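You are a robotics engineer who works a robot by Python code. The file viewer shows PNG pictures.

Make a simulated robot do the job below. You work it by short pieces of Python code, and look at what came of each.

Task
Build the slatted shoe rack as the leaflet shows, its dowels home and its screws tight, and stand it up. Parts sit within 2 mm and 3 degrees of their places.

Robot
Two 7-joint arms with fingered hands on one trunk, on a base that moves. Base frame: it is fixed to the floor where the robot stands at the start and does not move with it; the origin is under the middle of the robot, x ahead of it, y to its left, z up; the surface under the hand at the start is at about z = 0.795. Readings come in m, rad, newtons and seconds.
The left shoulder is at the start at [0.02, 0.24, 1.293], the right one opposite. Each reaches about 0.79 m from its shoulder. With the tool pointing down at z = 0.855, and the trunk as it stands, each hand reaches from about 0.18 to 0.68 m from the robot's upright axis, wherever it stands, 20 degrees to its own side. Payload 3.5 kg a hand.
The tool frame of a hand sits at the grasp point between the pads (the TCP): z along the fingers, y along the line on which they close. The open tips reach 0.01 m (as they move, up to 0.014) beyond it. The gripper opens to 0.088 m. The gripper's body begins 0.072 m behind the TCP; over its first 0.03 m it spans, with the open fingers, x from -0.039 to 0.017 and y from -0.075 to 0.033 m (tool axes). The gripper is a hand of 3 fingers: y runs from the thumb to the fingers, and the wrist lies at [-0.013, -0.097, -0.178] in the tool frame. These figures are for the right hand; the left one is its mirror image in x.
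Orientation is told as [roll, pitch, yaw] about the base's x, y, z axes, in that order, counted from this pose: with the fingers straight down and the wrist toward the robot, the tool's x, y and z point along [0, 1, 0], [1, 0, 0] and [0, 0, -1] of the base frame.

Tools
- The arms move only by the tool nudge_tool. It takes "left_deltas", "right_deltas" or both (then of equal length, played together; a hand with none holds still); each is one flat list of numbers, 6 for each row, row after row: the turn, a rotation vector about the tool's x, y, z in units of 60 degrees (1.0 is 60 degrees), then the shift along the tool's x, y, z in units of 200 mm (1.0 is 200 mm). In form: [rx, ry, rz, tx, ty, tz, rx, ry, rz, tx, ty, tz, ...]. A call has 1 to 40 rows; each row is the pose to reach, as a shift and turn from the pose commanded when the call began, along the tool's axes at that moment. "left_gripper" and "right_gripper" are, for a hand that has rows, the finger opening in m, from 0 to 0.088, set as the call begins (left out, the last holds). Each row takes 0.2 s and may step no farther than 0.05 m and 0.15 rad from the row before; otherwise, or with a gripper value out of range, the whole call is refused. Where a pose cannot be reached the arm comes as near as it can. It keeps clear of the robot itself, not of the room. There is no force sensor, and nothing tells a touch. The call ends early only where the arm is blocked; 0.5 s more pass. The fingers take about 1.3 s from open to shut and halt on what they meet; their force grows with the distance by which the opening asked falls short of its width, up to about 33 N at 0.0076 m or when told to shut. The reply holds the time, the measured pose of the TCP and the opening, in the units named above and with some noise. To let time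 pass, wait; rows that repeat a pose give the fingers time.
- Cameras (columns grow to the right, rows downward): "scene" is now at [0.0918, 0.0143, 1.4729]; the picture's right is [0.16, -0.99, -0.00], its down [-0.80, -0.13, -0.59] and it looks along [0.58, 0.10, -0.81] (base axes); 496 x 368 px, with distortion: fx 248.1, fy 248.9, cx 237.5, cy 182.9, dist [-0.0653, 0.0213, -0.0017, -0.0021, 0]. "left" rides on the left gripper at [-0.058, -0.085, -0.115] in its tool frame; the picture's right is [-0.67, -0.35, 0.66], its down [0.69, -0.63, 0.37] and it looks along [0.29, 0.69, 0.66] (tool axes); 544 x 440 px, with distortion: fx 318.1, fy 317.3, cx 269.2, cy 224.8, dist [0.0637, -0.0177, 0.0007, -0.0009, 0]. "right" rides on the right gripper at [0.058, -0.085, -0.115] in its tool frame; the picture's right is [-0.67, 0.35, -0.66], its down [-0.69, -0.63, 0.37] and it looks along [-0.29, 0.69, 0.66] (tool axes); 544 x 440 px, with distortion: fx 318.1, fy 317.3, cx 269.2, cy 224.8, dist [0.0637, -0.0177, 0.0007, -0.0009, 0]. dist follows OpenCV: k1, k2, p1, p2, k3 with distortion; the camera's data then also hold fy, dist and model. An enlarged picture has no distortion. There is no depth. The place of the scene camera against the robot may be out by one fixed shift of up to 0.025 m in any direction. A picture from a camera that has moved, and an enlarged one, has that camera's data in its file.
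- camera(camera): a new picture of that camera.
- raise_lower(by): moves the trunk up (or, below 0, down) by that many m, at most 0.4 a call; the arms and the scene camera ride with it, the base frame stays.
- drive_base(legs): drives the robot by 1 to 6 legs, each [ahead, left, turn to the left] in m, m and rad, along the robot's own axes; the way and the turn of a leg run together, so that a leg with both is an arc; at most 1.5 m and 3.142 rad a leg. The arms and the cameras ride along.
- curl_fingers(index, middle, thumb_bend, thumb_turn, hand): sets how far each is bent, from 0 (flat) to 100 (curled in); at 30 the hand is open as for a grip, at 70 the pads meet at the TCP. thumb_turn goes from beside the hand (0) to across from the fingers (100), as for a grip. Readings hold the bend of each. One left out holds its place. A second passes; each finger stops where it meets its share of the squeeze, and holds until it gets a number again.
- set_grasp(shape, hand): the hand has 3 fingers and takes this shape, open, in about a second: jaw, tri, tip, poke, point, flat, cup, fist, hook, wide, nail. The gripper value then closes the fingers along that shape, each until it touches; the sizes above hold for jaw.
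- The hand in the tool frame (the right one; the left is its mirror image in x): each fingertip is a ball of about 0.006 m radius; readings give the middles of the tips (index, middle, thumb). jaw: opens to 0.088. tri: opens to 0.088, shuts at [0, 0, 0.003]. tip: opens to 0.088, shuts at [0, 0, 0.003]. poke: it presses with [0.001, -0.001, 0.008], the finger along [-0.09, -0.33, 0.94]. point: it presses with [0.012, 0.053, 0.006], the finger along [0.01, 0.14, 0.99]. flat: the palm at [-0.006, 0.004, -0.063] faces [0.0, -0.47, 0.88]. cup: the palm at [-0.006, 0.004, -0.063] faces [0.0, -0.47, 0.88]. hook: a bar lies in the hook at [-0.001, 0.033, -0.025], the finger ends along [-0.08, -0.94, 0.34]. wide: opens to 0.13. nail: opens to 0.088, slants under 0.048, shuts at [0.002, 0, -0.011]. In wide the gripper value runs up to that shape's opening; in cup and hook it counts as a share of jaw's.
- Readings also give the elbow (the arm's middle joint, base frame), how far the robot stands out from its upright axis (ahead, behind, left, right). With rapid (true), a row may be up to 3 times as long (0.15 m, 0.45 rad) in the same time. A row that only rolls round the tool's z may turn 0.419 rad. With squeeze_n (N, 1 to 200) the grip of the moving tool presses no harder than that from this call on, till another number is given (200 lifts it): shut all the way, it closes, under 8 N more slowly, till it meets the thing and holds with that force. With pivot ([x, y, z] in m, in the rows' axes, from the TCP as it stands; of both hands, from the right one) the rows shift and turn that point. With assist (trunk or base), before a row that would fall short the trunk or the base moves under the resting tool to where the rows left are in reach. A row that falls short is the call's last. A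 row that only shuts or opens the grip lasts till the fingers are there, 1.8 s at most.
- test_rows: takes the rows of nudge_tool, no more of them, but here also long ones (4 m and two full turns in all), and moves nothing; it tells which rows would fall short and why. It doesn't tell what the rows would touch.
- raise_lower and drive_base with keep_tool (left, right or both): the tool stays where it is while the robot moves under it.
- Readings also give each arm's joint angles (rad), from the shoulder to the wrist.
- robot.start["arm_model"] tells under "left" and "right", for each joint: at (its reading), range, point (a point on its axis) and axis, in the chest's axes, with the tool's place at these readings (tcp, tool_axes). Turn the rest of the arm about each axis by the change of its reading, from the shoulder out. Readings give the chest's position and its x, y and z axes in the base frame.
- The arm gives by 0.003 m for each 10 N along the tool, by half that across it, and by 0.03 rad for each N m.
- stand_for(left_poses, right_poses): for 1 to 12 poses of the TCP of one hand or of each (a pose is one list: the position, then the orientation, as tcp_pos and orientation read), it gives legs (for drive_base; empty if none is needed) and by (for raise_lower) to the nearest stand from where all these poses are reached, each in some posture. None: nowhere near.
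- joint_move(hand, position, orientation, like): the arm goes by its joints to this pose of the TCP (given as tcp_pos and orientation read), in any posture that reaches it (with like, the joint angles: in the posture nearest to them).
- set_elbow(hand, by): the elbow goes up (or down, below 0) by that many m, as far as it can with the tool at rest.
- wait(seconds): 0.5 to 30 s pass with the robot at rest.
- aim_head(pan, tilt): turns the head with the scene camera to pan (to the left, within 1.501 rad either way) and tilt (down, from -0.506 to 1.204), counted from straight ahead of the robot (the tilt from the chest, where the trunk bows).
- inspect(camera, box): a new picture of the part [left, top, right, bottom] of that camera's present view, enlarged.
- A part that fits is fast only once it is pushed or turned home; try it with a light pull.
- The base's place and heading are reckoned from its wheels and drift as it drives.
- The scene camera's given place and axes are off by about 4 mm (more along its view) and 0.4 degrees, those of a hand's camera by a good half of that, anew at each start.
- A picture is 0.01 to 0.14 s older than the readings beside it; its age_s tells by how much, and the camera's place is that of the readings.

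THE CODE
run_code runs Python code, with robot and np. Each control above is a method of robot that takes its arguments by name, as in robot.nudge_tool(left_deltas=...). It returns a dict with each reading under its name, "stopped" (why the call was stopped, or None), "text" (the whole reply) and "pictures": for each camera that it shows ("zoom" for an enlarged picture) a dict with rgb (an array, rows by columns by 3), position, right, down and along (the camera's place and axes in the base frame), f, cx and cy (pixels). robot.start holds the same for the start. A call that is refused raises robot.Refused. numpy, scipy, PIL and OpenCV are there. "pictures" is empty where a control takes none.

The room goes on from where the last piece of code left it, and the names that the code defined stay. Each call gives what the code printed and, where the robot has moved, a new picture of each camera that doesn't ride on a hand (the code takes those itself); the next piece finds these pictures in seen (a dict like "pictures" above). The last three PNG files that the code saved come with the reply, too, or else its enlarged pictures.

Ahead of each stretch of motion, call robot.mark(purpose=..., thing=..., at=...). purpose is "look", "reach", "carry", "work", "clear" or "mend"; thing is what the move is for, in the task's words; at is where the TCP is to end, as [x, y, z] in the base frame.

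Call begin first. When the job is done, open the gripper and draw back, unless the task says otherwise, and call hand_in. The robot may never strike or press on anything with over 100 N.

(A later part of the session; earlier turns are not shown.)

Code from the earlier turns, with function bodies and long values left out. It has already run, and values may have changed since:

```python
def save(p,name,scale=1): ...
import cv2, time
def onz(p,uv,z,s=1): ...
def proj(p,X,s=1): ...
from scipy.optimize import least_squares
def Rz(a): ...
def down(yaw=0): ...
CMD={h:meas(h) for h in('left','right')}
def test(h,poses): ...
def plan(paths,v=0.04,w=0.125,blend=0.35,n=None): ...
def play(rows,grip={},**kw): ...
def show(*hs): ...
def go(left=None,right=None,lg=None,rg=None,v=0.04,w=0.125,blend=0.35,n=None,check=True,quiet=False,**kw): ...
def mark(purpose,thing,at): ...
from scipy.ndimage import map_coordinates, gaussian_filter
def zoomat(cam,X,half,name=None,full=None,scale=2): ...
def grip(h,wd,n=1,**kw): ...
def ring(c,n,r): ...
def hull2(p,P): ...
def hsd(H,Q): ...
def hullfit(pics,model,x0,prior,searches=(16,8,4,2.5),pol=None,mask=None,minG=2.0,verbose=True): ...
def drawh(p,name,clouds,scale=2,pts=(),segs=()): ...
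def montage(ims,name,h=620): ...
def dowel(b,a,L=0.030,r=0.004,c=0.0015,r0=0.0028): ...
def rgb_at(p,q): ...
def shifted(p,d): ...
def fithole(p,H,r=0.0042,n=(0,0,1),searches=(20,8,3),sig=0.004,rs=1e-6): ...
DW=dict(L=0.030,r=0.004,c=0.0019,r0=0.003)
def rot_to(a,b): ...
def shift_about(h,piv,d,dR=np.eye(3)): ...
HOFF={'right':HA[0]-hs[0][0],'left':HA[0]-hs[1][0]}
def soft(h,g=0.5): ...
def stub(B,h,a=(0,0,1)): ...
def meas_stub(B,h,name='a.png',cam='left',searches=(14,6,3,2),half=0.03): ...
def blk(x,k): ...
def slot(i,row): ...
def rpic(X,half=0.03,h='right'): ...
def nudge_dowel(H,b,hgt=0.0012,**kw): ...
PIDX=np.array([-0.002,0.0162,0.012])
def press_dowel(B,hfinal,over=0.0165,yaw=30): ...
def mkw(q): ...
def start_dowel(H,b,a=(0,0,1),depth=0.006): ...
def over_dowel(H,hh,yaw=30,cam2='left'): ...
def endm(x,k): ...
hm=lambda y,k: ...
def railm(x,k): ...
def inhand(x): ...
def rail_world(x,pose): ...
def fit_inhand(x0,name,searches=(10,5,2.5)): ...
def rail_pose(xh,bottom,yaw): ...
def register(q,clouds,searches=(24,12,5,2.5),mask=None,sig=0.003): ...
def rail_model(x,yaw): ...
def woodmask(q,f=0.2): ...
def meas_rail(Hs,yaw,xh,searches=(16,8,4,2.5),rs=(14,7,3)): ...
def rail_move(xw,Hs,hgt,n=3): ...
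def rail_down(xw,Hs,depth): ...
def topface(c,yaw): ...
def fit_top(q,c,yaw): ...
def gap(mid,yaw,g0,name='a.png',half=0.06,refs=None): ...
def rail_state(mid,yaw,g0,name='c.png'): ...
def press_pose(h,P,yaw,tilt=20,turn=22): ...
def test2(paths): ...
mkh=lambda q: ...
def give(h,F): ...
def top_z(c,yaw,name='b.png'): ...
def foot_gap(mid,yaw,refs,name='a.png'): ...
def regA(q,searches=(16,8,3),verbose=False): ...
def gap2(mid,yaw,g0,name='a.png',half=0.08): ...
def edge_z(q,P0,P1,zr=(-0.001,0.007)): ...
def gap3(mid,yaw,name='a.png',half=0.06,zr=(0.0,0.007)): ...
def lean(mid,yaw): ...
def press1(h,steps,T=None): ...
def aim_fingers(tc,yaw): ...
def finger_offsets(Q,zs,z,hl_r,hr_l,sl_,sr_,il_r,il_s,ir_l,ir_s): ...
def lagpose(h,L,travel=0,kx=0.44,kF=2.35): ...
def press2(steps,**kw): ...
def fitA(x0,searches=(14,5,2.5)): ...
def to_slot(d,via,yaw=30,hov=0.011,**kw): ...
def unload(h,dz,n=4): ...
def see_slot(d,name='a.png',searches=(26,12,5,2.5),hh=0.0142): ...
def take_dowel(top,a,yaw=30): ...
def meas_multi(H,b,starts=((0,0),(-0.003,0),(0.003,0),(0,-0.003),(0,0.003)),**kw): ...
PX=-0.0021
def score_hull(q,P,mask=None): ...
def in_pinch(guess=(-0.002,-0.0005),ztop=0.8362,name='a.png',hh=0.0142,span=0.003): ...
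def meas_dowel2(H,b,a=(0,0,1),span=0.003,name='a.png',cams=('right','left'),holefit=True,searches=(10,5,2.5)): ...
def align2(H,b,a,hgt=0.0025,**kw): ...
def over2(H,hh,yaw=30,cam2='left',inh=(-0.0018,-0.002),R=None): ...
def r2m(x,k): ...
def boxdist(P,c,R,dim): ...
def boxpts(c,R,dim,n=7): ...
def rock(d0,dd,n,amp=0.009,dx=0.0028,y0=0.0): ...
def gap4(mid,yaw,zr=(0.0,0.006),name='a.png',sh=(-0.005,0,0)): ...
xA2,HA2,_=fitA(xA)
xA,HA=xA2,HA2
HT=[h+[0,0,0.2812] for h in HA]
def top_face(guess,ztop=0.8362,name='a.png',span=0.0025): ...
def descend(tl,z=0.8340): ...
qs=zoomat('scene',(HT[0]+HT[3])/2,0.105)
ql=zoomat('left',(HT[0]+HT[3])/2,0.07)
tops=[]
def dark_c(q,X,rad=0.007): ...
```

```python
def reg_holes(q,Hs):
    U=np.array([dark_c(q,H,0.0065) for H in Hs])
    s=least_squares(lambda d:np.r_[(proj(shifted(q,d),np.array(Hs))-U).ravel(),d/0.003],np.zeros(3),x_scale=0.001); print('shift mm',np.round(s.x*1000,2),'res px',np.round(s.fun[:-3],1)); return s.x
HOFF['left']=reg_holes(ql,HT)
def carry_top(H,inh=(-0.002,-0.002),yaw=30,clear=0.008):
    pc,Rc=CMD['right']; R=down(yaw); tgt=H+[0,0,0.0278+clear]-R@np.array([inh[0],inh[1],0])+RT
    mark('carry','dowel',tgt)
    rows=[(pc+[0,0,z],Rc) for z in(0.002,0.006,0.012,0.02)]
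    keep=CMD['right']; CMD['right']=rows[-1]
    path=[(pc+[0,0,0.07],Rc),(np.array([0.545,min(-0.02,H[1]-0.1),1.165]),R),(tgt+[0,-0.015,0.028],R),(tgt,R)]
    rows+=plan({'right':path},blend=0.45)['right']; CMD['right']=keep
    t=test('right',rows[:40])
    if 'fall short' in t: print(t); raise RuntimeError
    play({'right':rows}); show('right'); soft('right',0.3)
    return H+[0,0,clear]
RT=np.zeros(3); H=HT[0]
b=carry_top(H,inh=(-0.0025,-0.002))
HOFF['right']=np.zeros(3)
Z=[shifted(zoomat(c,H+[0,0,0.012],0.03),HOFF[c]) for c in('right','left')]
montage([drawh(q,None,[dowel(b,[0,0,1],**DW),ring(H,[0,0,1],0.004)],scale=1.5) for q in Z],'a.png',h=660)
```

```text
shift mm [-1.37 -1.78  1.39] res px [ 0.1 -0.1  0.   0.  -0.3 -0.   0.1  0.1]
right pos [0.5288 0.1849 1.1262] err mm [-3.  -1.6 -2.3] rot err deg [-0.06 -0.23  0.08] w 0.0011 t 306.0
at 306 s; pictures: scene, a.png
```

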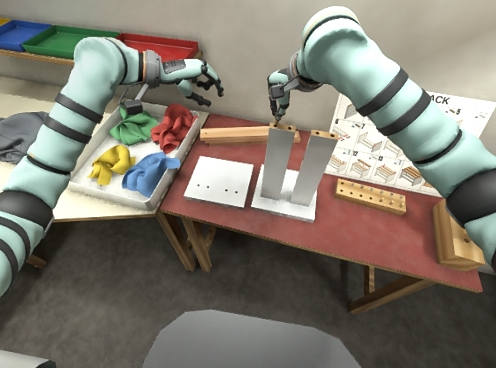

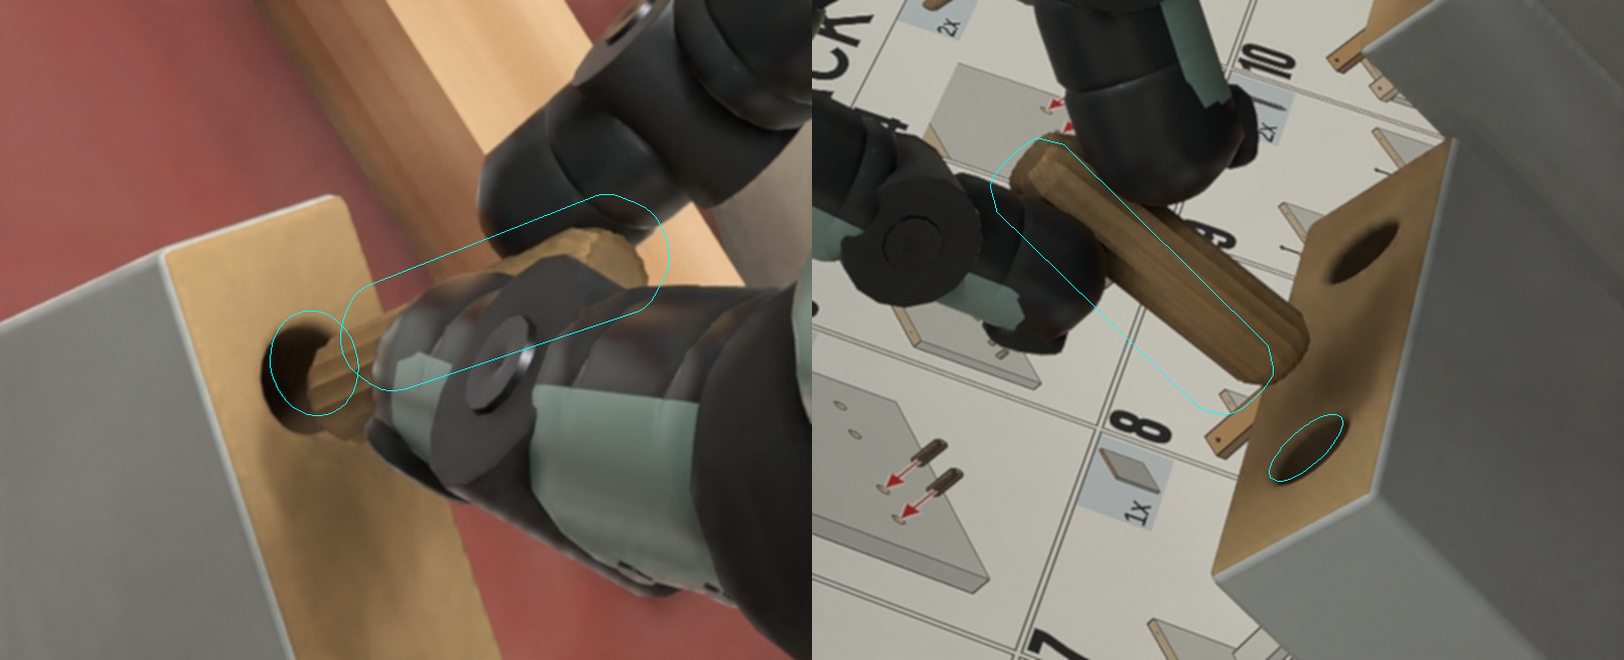

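```python
HOFF['scene']=np.zeros(3)
def meas_dowel3(H,b,a=(0,0,1),span=0.002,name='a.png',cams=('right','left','scene'),searches=(10,5,2.5),r=0.0043,hs=(22,8,2.5)):
    ZZ=[]
    for c in cams:
        p=zoomat(c,H+[0,0,0.012],0.03); q=shifted(p,HOFF.get(c,np.zeros(3))); sc=q['f']/((H-q['position'])@q['along'])/9000
        def mk(k,u,nn,q=q):
            i=rgb_at(q,u-3.5*nn*min(1,sc*1.5));o=rgb_at(q,u+3.5*nn*min(1,sc*1.5)); return i.mean()<0.62*o.mean() and i.mean()<75 and hsd(hull2(q,dowel(b,a,**DW)),u[None])[0]>3
        try:
            m=lambda x,k:[ring(H+[x[0],x[1],0],[0,0,1],r)]
            x=hullfit([q],m,[0,0],[.002,.002],searches=[max(2.5,s*sc) for s in hs],pol=[.58,.58,.58],mask=mk,minG=1.0); print('  hole shift',c,x*1000)
            HOFF[c]=HOFF.get(c,np.zeros(3))-np.r_[x,0]; q=shifted(p,HOFF[c])
        except Exception as e: print('no hole',c,e)
        ZZ.append(q)
    m=lambda x,k:[dowel(x[:3],[x[3],x[4],1],**DW)]
    def mk(k,u,n):
        q=ZZ[k]; i=rgb_at(q,u-2.5*n); return i[0]-i[2]>0.25*i[0] and abs(hsd(hull2(q,ring(H,[0,0,1],r)),u[None])[0])>2.5
    best=[]
    S=[(0,0)]+([(span,0),(-span,0),(0,span),(0,-span)] if span else [])
    for sx,sy in S:
        try: x=hullfit(ZZ,m,np.r_[b+[sx,sy,0],np.array(a[:2])/a[2]-np.array([sx,sy])/0.03],[.002,.002,.002,.1,.1],searches=searches,mask=mk,verbose=False,minG=1.5)
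        except Exception as e: continue
        best.append(([score_hull(q,m(x,k)[0],lambda u,n,k=k:mk(k,u,n)) for k,q in enumerate(ZZ)],x))
    s,x=max(best,key=lambda b:sum(b[0]))
    print('score',np.round(s),'tip - hole mm',np.round((x[:3]-H)*1000,2),'tilt deg',np.round(np.degrees(x[3:]),1))
    ims=[]
    for q in ZZ:
        d=(H-q['position'])@q['along']; s_=660/(0.05*q['f']/d); im=drawh(q,None,m(x,0)+[ring(H,[0,0,1],r)],scale=s_); u,v=proj(q,H+[0,0,0.016],s_)[0]
        ims.append(im.crop((int(u-300),int(v-300),int(u+300),int(v+300))))
    montage(ims,name,h=600)
    return x[:3],np.r_[x[3:],1]
b,a=meas_dowel3(H,H+[-0.0045,-0.001,0.006],[0.1,0,1])
```

```text
inliers [[(27, 29)]]
  hole shift right [-1.0786 -0.9063]
  inliers [[(23, 25)]]
  hole shift left [-0.4989  0.5752]
  inliers [[(13, 13)]]
  hole shift scene [0.4137 0.6859]
score [60. 63. 16.] tip - hole mm [-3.6  -1.39  8.01] tilt deg [4.  2.4]
at 306 s; pictures: a.png
```

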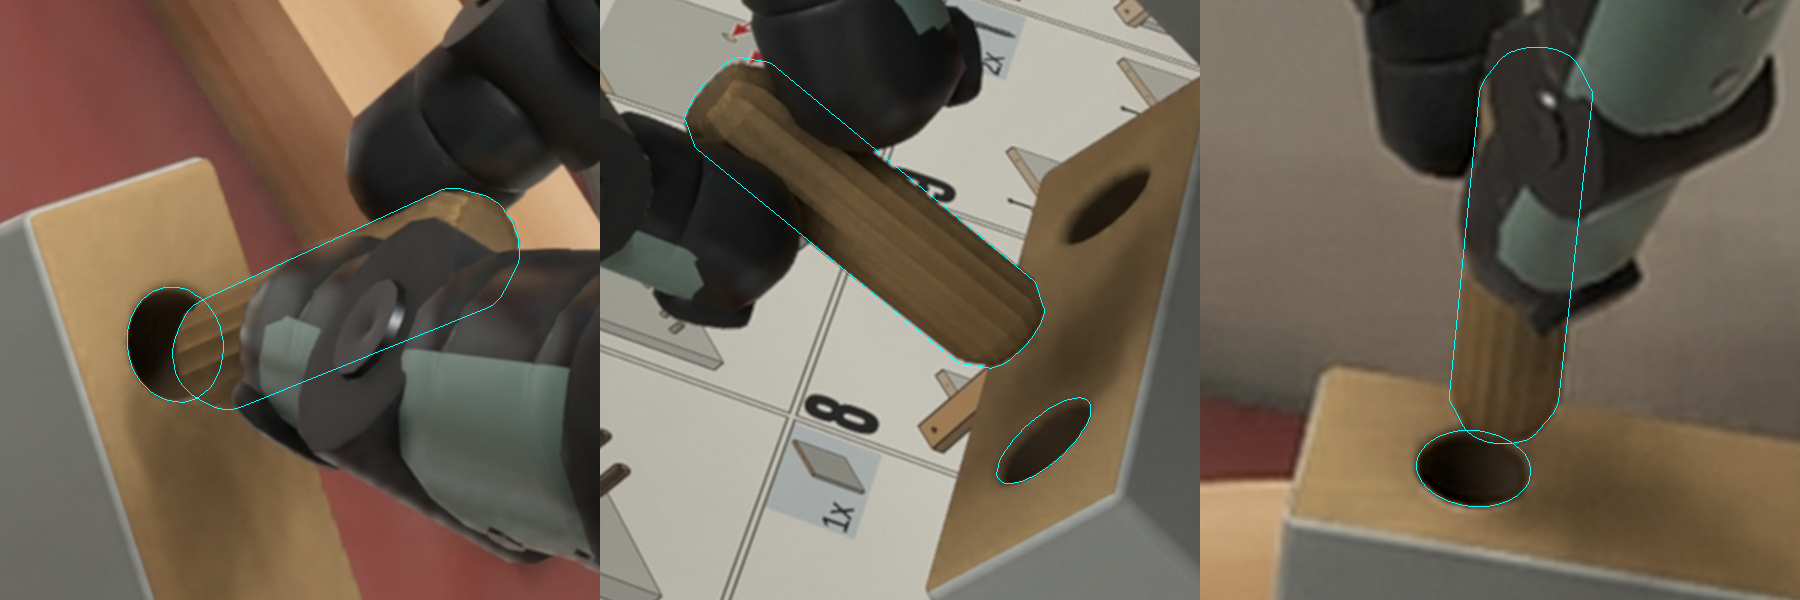

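```python
def align3(H,b,a,hgt=0.0028,**kw):
    nb=H+[0,0,hgt]
    go(right=[shift_about('right',b,nb-b,rot_to(a,[0,0,1]))],n=3,quiet=True)
    return meas_dowel3(H,nb,[0,0,1],span=0.001,**kw)
b,a=align3(H,b,a)
```

```text
inliers [[(37, 37)]]
  hole shift right [-1.1552 -0.7665]
  inliers [[(28, 30)]]
  hole shift left [0.0689 0.0226]
  inliers [[(15, 15)]]
  hole shift scene [-0.0666 -0.0172]
score [53. 62. 12.] tip - hole mm [0.32 0.61 2.8 ] tilt deg [0.1 0.1]
at 307 s; pictures: scene, a.png
```

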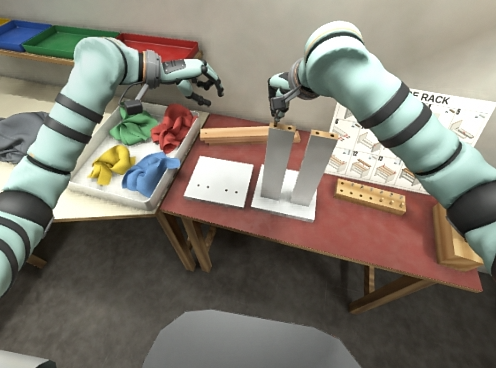

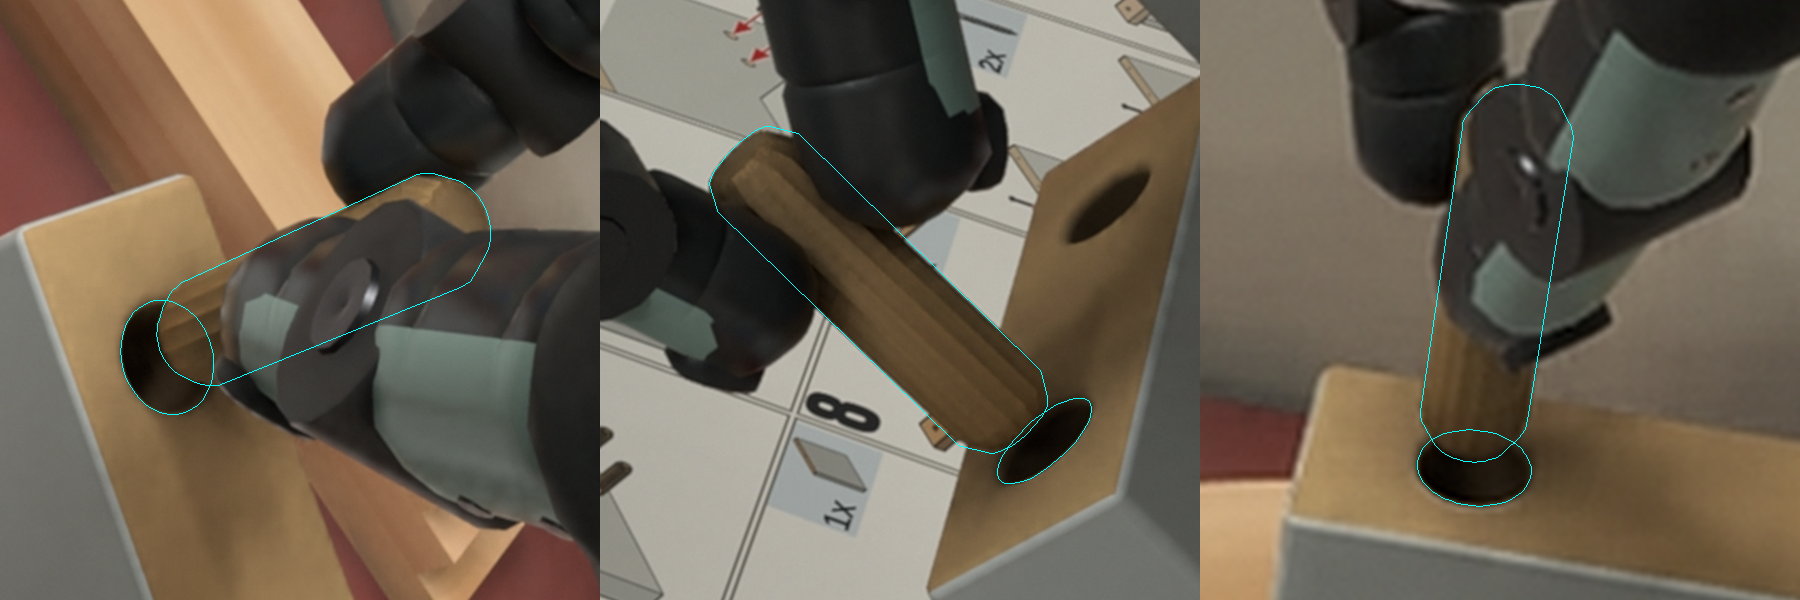

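```python
start_dowel(H,b,a,depth=0.006); B,hh=meas_stub(H,0.026,name='b.png')
```

```text
right pos [0.5309 0.1862 1.1153] err mm [-1.4  0.5  1.4] rot err deg [-0.25 -0.02  0.04] w 0.002 t 308.6
  inliers [[(81, 86)]]
base [0.5313 0.1836 1.0927] stands out mm 27.42
at 309 s; pictures: scene, b.png
```

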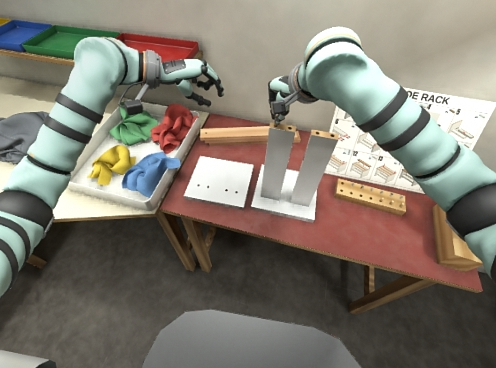

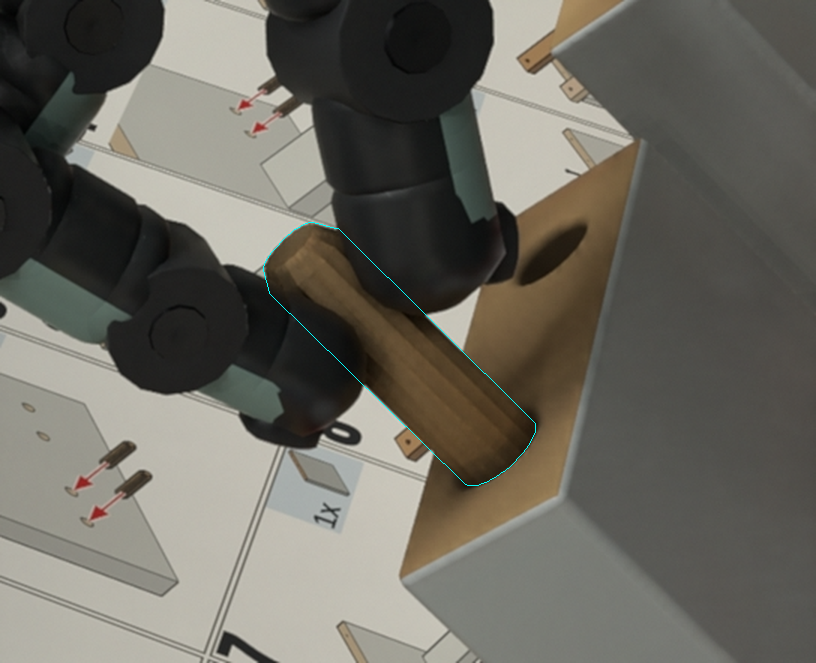

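```python
pc,Rc=CMD['right']; play({'right':[(pc+[0,0,-0.0008],Rc),(pc+[0,0,-0.0016],Rc)]}); B,hh=meas_stub(H,0.027,name='b.png')
if hh<0.0273: B=over2(H,hh,yaw=30,inh=(-0.0025,-0.002))
```

```text
inliers [[(77, 78)]]
base [0.5316 0.1819 1.0927] stands out mm 27.1
right pos [0.5316 0.1859 1.1127] err mm [-0.7  0.2  0.4] rot err deg [-0.25 -0.02  0.04] w 0.0207 t 310.3
[[0.0006, 0.0175, 0.0026], [-0.0071, -0.0029, -0.0422], [0.0, -0.0155, 0.002]] [59.0, 94.0, 61.0, 100.0]
right pos [0.5153 0.1756 1.1357] err mm [-1.1 -0.3  0.9] rot err deg [ 0.08 -0.02  0.14] w 0.0208 t 311.8
  inliers [[(33, 74)]]
dowel in tool [-0.0044  0.0147  0.0117] h 0.030673901091335276
at 312 s; pictures: scene, b.png, a.png
```

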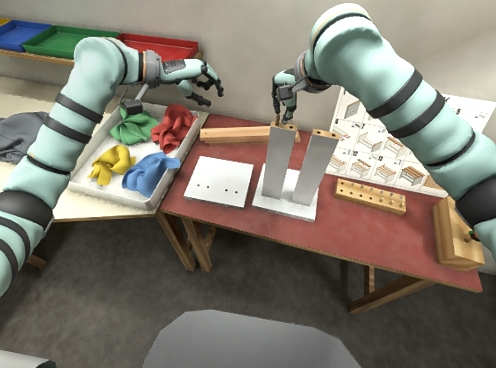

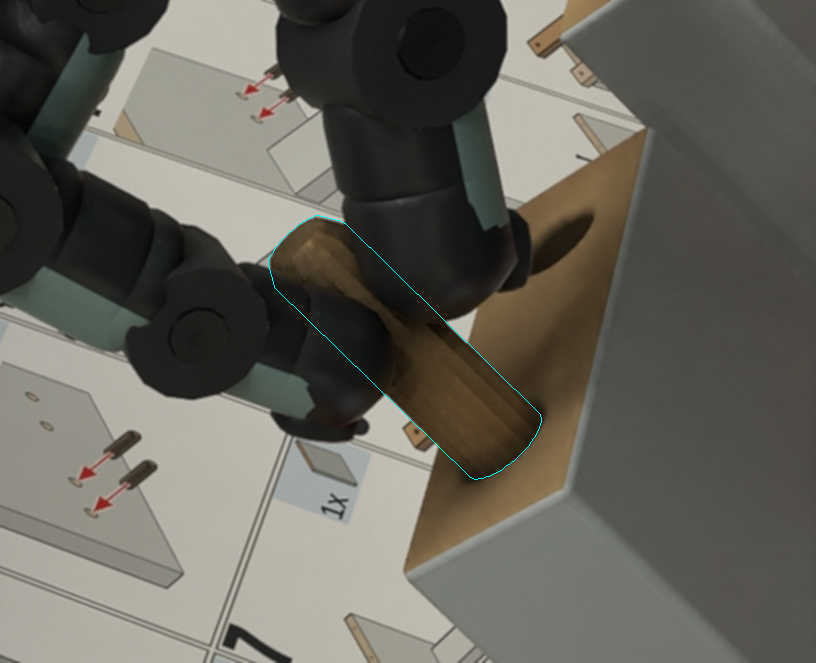

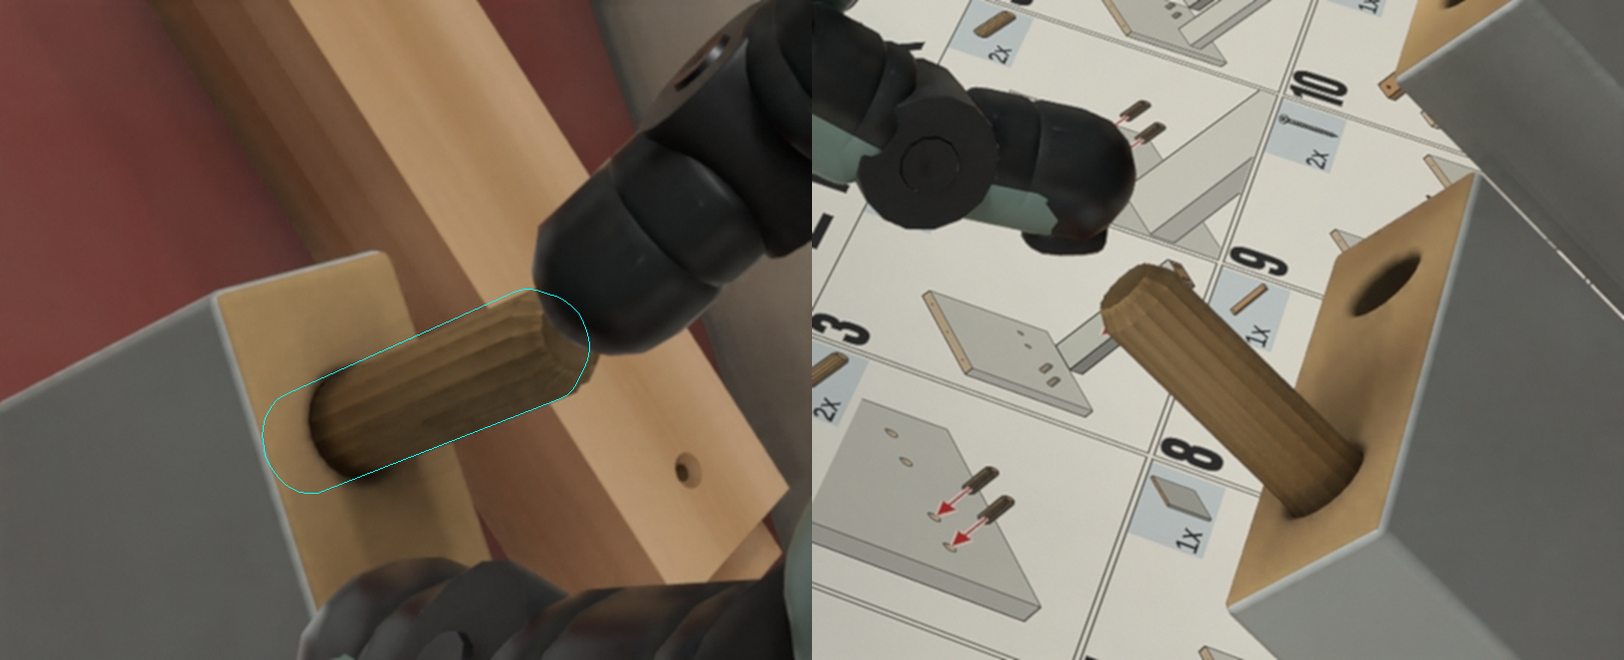

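```python
def fit_stub_r(H,hh,guess,name='a.png'):
    pc,Rc=CMD['right']; q=rpic(H+[0,0,0.014]); B0=pc+Rc@np.array([guess[0],guess[1],0]); B0[2]=H[2]
    m=lambda x,k:[stub(B0+[x[0],x[1],0],hh)]
    def mk(k,u,n):
        i=rgb_at(q,u-3*n); o=rgb_at(q,u+3*n); return i[0]-i[2]>0.25*i[0] and (i.mean()<0.9*o.mean() or o[0]-o[2]<0.25*o[0] or o[1]<0.6*o[0])
    best=[]
    for sx,sy in[(0,0),(.003,0),(-.003,0),(0,.003),(0,-.003)]:
        try: x=hullfit([q],m,[sx,sy],[.002,.002],searches=(16,7,3),mask=mk,verbose=False)
        except Exception: continue
        best.append((score_hull(q,m(x,0)[0],lambda u,n:mk(0,u,n)),x))
    s,x=max(best,key=lambda b:b[0]); Bn=B0+[x[0],x[1],0]; print('score',round(s),'dowel in tool',Rc.T@(Bn+[0,0,hh]-pc))
    drawh(q,name,m(x,0),scale=1.5); return Bn
B=fit_stub_r(H,0.027,(-0.005,0.017))
```

```text
score 65 dowel in tool [-0.0069  0.0184  0.0154]
at 312 s; pictures: a.png
```

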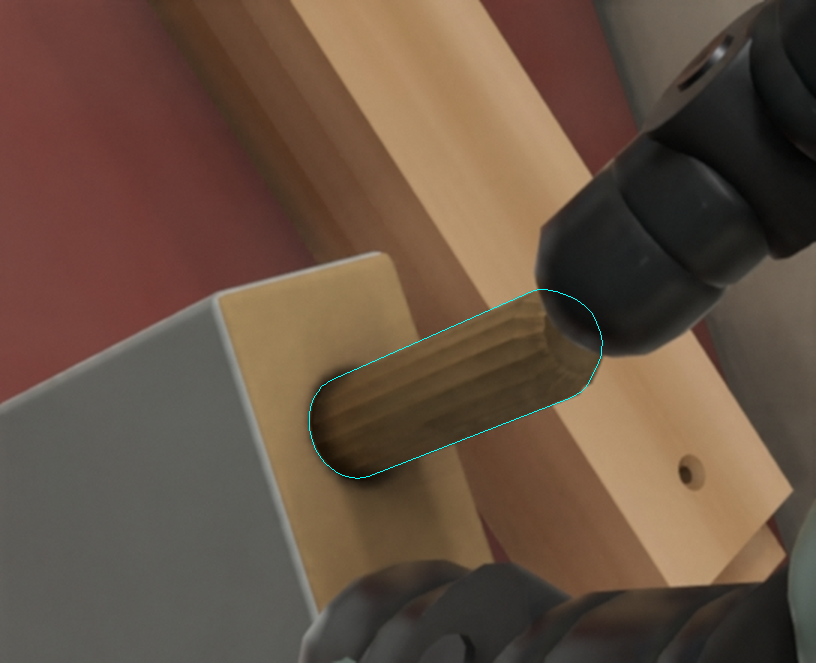

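```python
pc,Rc=CMD['right']; ballp=pc+Rc@np.array([-0.002,0.0162,0.004]); off=H-B; print('arm frame offset',off)
qs=shifted(zoomat('scene',H+[0,0,0.025],0.03),HOFF['scene']); ql=shifted(zoomat('left',H+[0,0,0.025],0.03),HOFF['left'])
sph=lambda c,r=0.006:np.vstack([ring(c+[0,0,r*np.sin(t)],[0,0,1],r*np.cos(t)) for t in np.linspace(-1.4,1.4,9)])
montage([drawh(q,None,[stub(H,0.027),sph(ballp+off)],scale=s) for q,s in((qs,2),(ql,1.5))],'a.png',h=660)
```

```text
arm frame offset [-0.0041  0.0043  0.    ]
at 312 s; pictures: a.png
```

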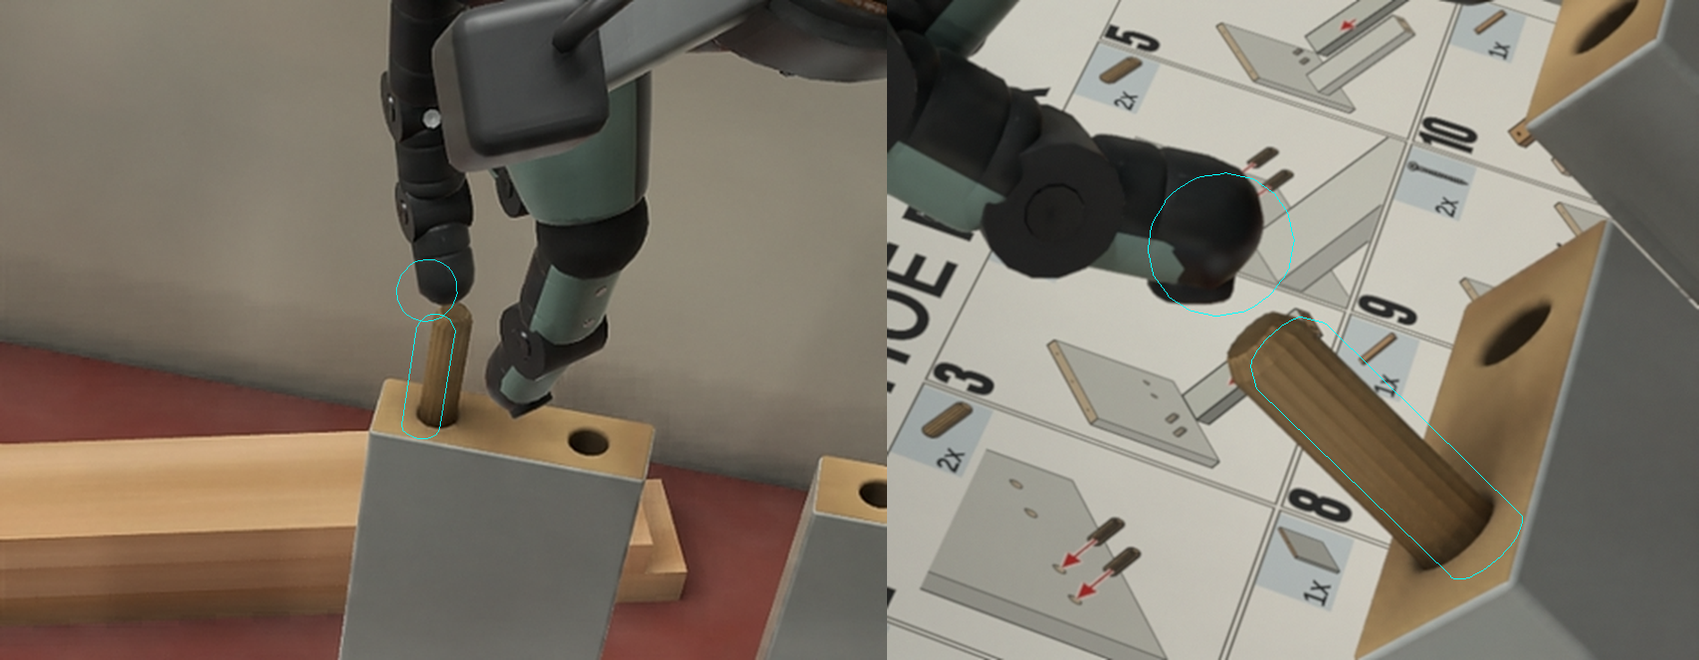

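```python
xA2,HA2,_=fitA(xA); print(xA,xA2)
qs=zoomat('scene',(HT[0]+HT[3])/2,0.105)
for H_ in HT[1:]:
    us=dark_c(qs,H_+[0.003,-0.003,0]); print(np.round((onz(qs,us,H_[2])-H_)*1000,1))
print(np.round((np.array(HA2)-HA)*1000,1))
```

```text
0/0:n19 -0.1 0/1:n24 +0.1 0/2:n24 +0.0 0/3:n6 -0.2
[ 0.5624  0.1184 -4.6522] [ 0.5655  0.1147 -5.9136]
[ 3.9 -2.7  0. ]
[ 2.6 -3.   0. ]
[ 1.8 -3.3  0. ]
[[ 4.6 -3.1  0. ]
 [ 3.9 -3.   0. ]
 [ 2.6 -2.9  0. ]
 [ 1.8 -2.8  0. ]]
at 312 s; pictures: b.png
```

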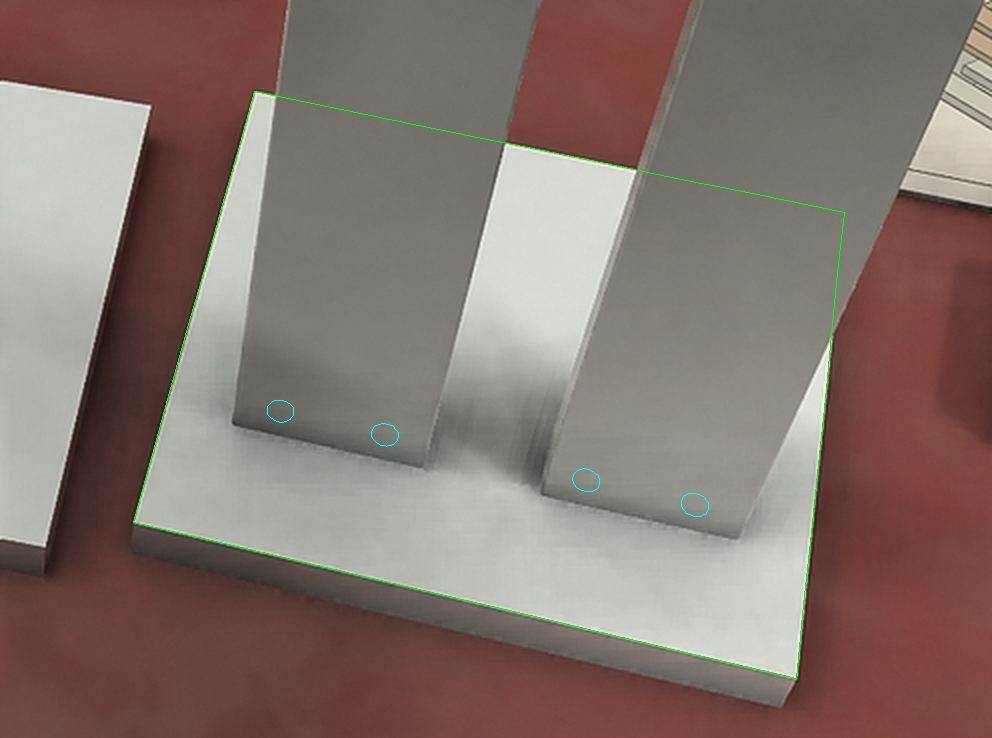

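```python
xA,HA=xA2,HA2; HT=[h+[0,0,0.2812] for h in HA]; H=HT[0]; yawA=xA[2]; exA=Rz(yawA)[:,0]; ey=Rz(yawA)[:,1]
def press_dowel2(B,h0,hfinal=0.012,over=0.019,dx=0.002):
    pc,Rc=CMD['right']; t0=B+[0,0,h0]-Rc@PIDX; tg=B+[0,0,hfinal-over]-Rc@PIDX; mark('work','dowel',tg+[0,0,over])
    n=int(np.ceil((t0[2]-tg[2])/0.0035)); rows=[(np.r_[t0[:2],min(pc[2],t0[2]+0.003)],Rc),(t0+[0,0,0.0005],Rc)]
    rows+=[(t0+(tg-t0)*t+exA*dx*t,Rc) for t in np.linspace(0,1,n+1)[1:]]
    play({'right':rows}); show('right')
press_dowel2(B,0.027)
def stub_top(H,h,name='a.png'):
    q=zoomat('left',H+[0,0,0.008],0.03); q=shifted(q,HOFF['left'])
    m=lambda x,k:[stub(H+[x[0],x[1],0],x[2])]
    def mk(k,u,n):
        i=rgb_at(q,u-3*n); o=rgb_at(q,u+3*n); return i[0]-i[2]>0.25*i[0] and (i.mean()<0.9*o.mean() or o[0]-o[2]<0.25*o[0])
    best=[]
    for sx,sy in[(0,0),(.003,0),(-.003,0),(0.003,-.005),(0,.005),(0,-.005),(0.006,0)]:
        try: x=hullfit([q],m,[sx,sy,h],[.002,.003,.002],searches=(16,7,3),mask=mk,verbose=False)
        except Exception: continue
        best.append((score_hull(q,m(x,0)[0],lambda u,n:mk(0,u,n)),x))
    s,x=max(best,key=lambda b:b[0]); print('score',round(s),'shift',np.round(x[:2]*1000,1),'stands out mm',round(x[2]*1000,2))
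    if name: drawh(q,name,m(x,0),scale=1.5)
    return x[2]
stub_top(H,0.0125)
```

```text
right pos [0.5225 0.1729 1.1158] err mm [ 0.1  0.4 18.1] rot err deg [ 1.07 -1.54  0.04] w 0.019 t 314.7
score 45 shift [-0.1 -2.6] stands out mm 13.31
at 315 s; pictures: scene, a.png
```

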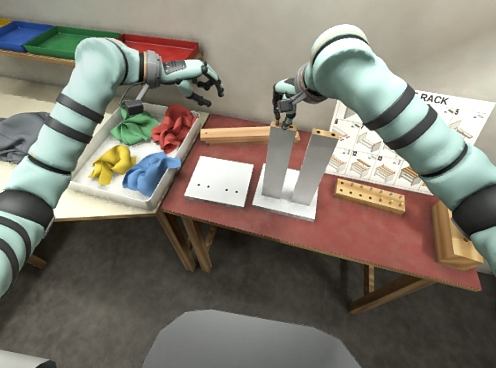

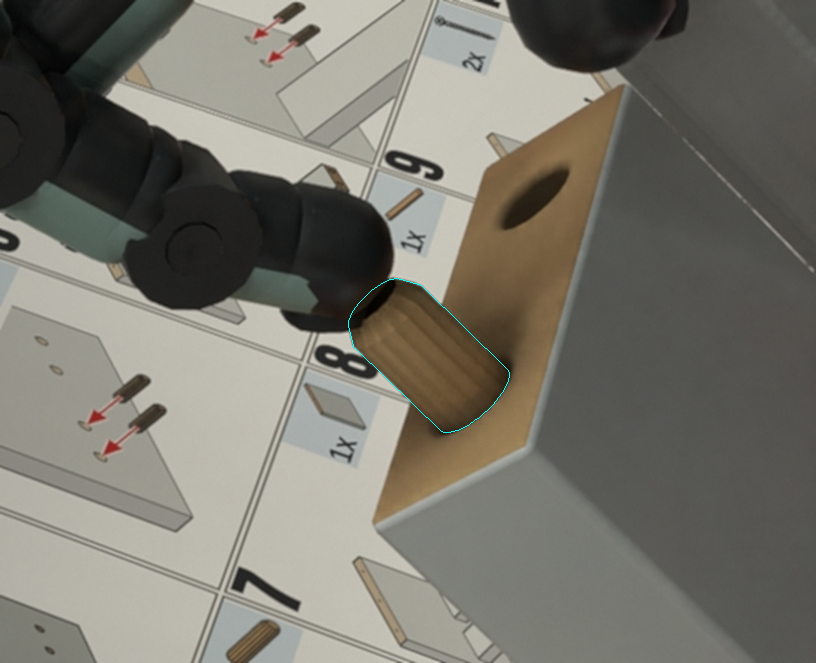

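```python
pc,Rc=CMD['right']; play({'right':[(pc+[0,0,-z]+exA*0.0002,Rc) for z in(0.0012,0.0023,0.0031)]}); show('right')
stub_top(H,0.012)
```

```text
right pos [0.522  0.174  1.1131] err mm [-0.6  1.5 18.5] rot err deg [ 1.09 -1.8   0.1 ] w 0.0231 t 315.8
score 39 shift [-0.9 -0.2] stands out mm 11.83
at 316 s; pictures: scene, a.png
```

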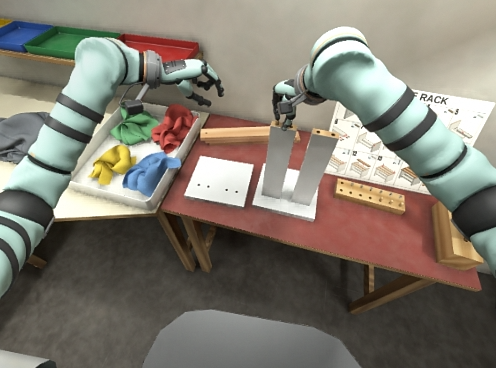

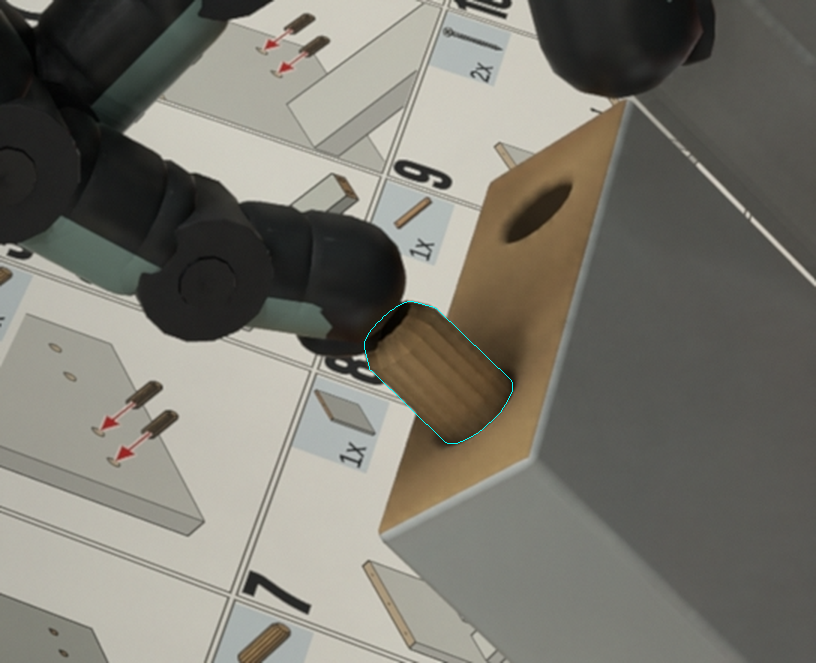

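```python
pc,Rc=CMD['right']; play({'right':[(pc+[0,0,-z],Rc) for z in(0.0007,0.0014)]}); show('right')
stub_top(H,0.012)
```

```text
right pos [0.5216 0.1737 1.1135] err mm [-1.   1.2 20.3] rot err deg [ 1.35 -1.91  0.1 ] w 0.0171 t 316.7
score 36 shift [ 0.3 -2.1] stands out mm 11.77
at 317 s; pictures: scene, a.png
```

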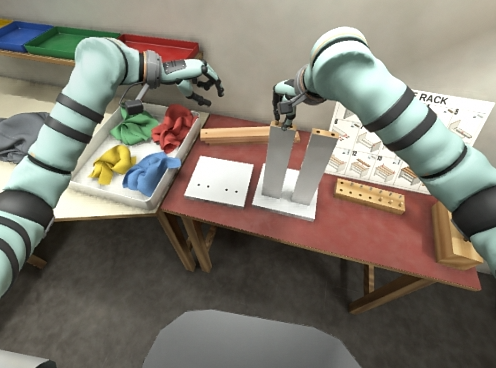

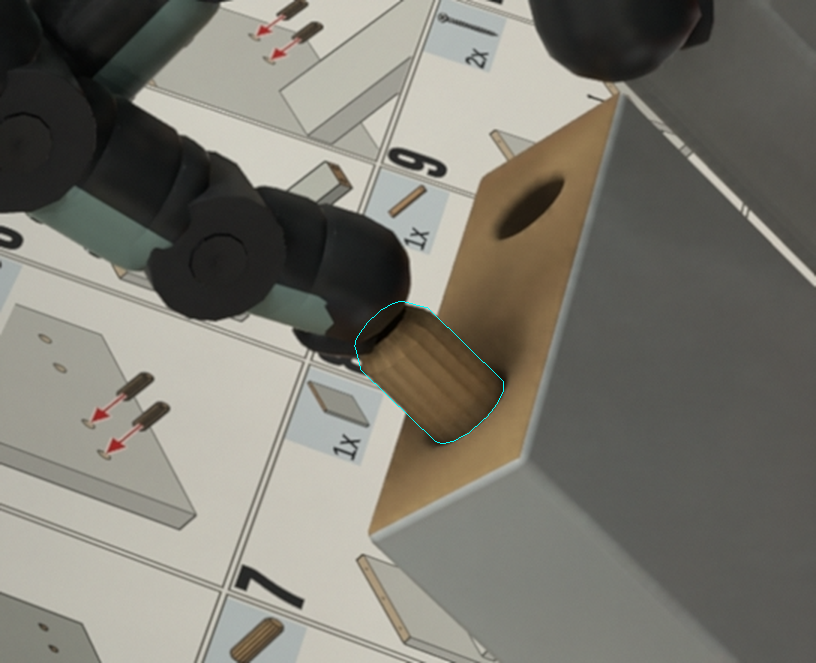

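```python
def fetch(i,row=0,off=(-0.0015,0.0,0)):
    pc,Rc=CMD['right']; d=slot(i,row)+off; Rg=down(30); g=np.r_[d[:2],0.8340]-Rg@np.array([PX,-0.0007,0])
    mark('reach','dowel',g)
    rows=[(pc+[0,0,z]-exA*0.002*min(1,z/0.02),Rc) for z in(0.006,0.013,0.02,0.03)]
    keep=CMD['right']; CMD['right']=rows[-1]
    rows+=plan({'right':[(pc+[0,-0.01,0.058],Rc),(np.array([0.54,-0.05,1.15]),Rg),(g+[0,0,0.09],Rg),(g+[0,0,0.010],Rg)]},blend=0.45)['right']; CMD['right']=keep
    t=test('right',rows[:40])
    if 'fall short' in t: print(t); raise RuntimeError
    play({'right':rows}); show('right'); soft('right',0.4)
    return top_face((PX,-0.0007),span=0.0045,name='b.png')
top,tl=fetch(4)
print(stub_top(HT[0],0.012,name=None))
```

```text
right pos [ 0.5627 -0.1696  0.844 ] err mm [-0.7 -0.8  0. ] rot err deg [ 0.14 -0.12  0.08] w 0.0222 t 321.8
score 3.03 top in tool mm [-3.61 -1.41  7.8 ]
score 60 shift [-1.2 -1.4] stands out mm 11.5
0.011497688589409489
at 322 s; pictures: scene, b.png
```

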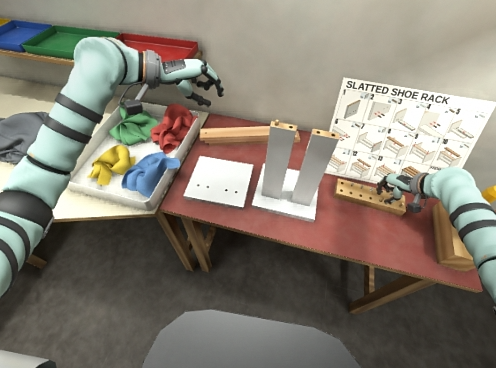

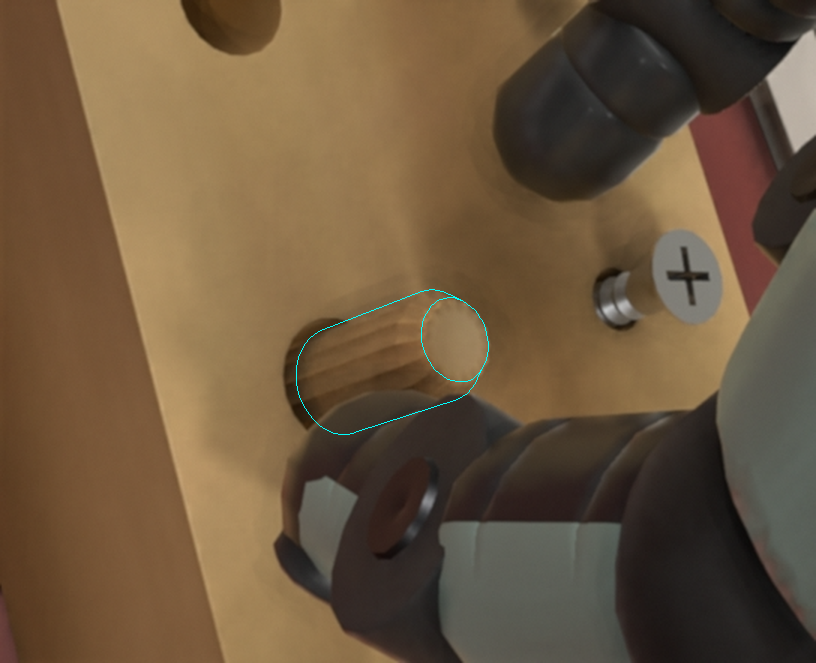

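```python
PX=-0.0018
def pinch(tl):
    descend(tl); top,tl=top_face((PX,-0.0007))
    if not(-0.0026<tl[0]<-0.0012):
        pc,Rc=CMD['right']; play({'right':[(pc+Rc@np.array([tl[0]-PX,0.5*(tl[1]+0.0007),0]),Rc)]}); top,tl=top_face((PX,-0.0007))
        if not(-0.0027<tl[0]<-0.0011): return False
    grip('right',0.0,n=2,squeeze_n=7); save(rpic(CMD['right'][0]+[0,0,-0.004]),'b.png',1.5); return True
pinch(tl)
xA2,HA2,_=fitA(xA); print(xA,xA2); save(rpic(CMD['right'][0]+[0,0,-0.004]),'b.png',1.5)
```

```text
right pos [ 0.5642 -0.1708  0.8346] err mm [0.8 0.3 0.6] rot err deg [ 0.18 -0.01  0.05] w 0.0222 t 322.8
score 4.27 top in tool mm [-2.38 -0.8  -2.2 ]
right pos [ 0.5644 -0.1709  0.8347] err mm [1.  0.2 0.7] rot err deg [ 0.18 -0.01  0.05] w 0.0039 t 324.3
[[0.0017, 0.0065, 0.0034], [-0.0082, -0.0033, -0.0436], [-0.0005, -0.0091, 0.0022]] [68.0, 95.0, 67.0, 100.0]
0/0:n19 -0.1 0/1:n24 +0.2 0/2:n24 +0.0 0/3:n6 -0.2
[ 0.5655  0.1147 -5.9136] [ 0.5653  0.1146 -5.9035]
at 324 s; pictures: scene, a.png, b.png
```

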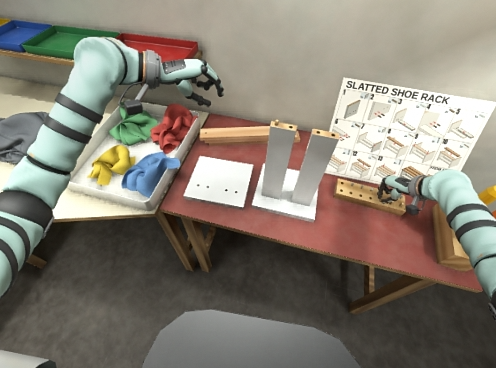

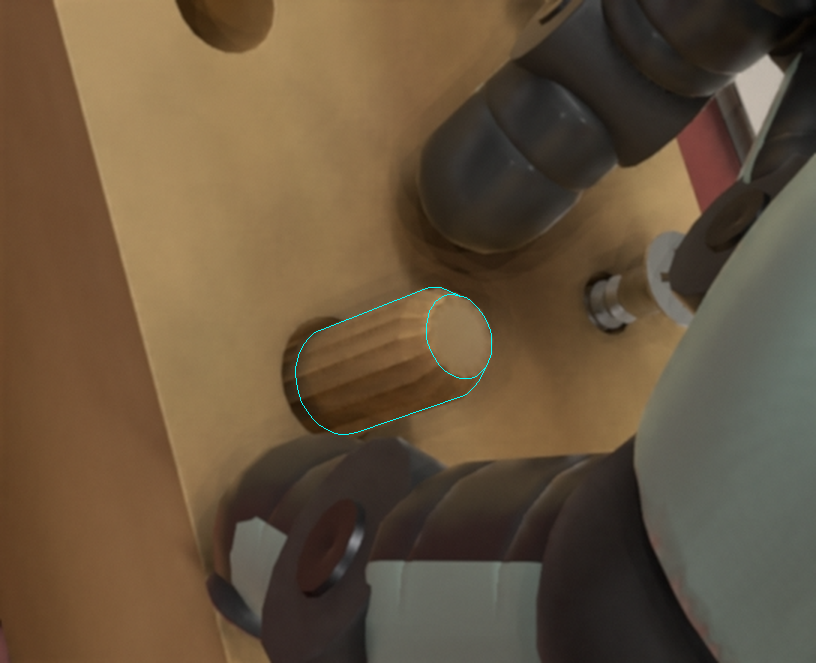

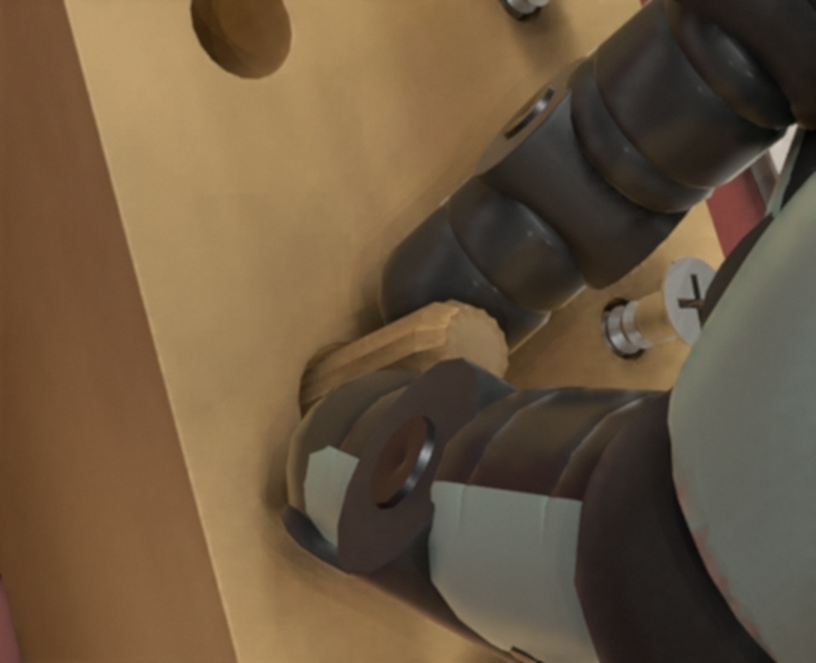

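```python
def carry_top(H,yaw=30,clear=0.006,lean=4.4,tip=(-0.002,-0.0035,0.0276)):
    pc,Rc=CMD['right']; R0=down(yaw); ad=R0@np.array([0,np.sin(np.radians(lean)),-np.cos(np.radians(lean))]); R=rot_to(ad,[0,0,1])@R0
    tgt=H+[0,0,clear]-R@np.array(tip)+RT
    mark('carry','dowel',tgt)
    rows=[(pc+[0,0,z],Rc) for z in(0.002,0.006,0.012,0.02)]
    keep=CMD['right']; CMD['right']=rows[-1]
    path=[(pc+[0,0,0.07],Rc),(np.array([0.545,min(-0.02,H[1]-0.1),1.165]),R),(tgt+[0,-0.015,0.028],R),(tgt,R)]
    rows+=plan({'right':path},blend=0.45)['right']; CMD['right']=keep
    t=test('right',rows[:40])
    if 'fall short' in t: print(t); raise RuntimeError
    play({'right':rows}); show('right'); soft('right',0.3)
    return H+[0,0,clear]
RT=np.array([0.0008,0,0]); H=HT[1]; HOFF['right']=np.zeros(3)
b=carry_top(H)
b,a=meas_dowel3(H,b)
```

```text
right pos [0.5341 0.1523 1.1258] err mm [ 0.5  1.4 -0.7] rot err deg [0.08 0.1  0.09] w 0.0017 t 329.3
  inliers [[(36, 39)]]
  hole shift right [-1.9835 -1.0911]
  inliers [[(28, 35)]]
  hole shift left [ 0.4296 -0.8747]
  inliers [[(18, 18)]]
  hole shift scene [-0.0574 -0.2629]
score [18. 76.  4.] tip - hole mm [2.84 0.26 5.27] tilt deg [-1.1 -0.3]
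at 329 s; pictures: scene, a.png
```

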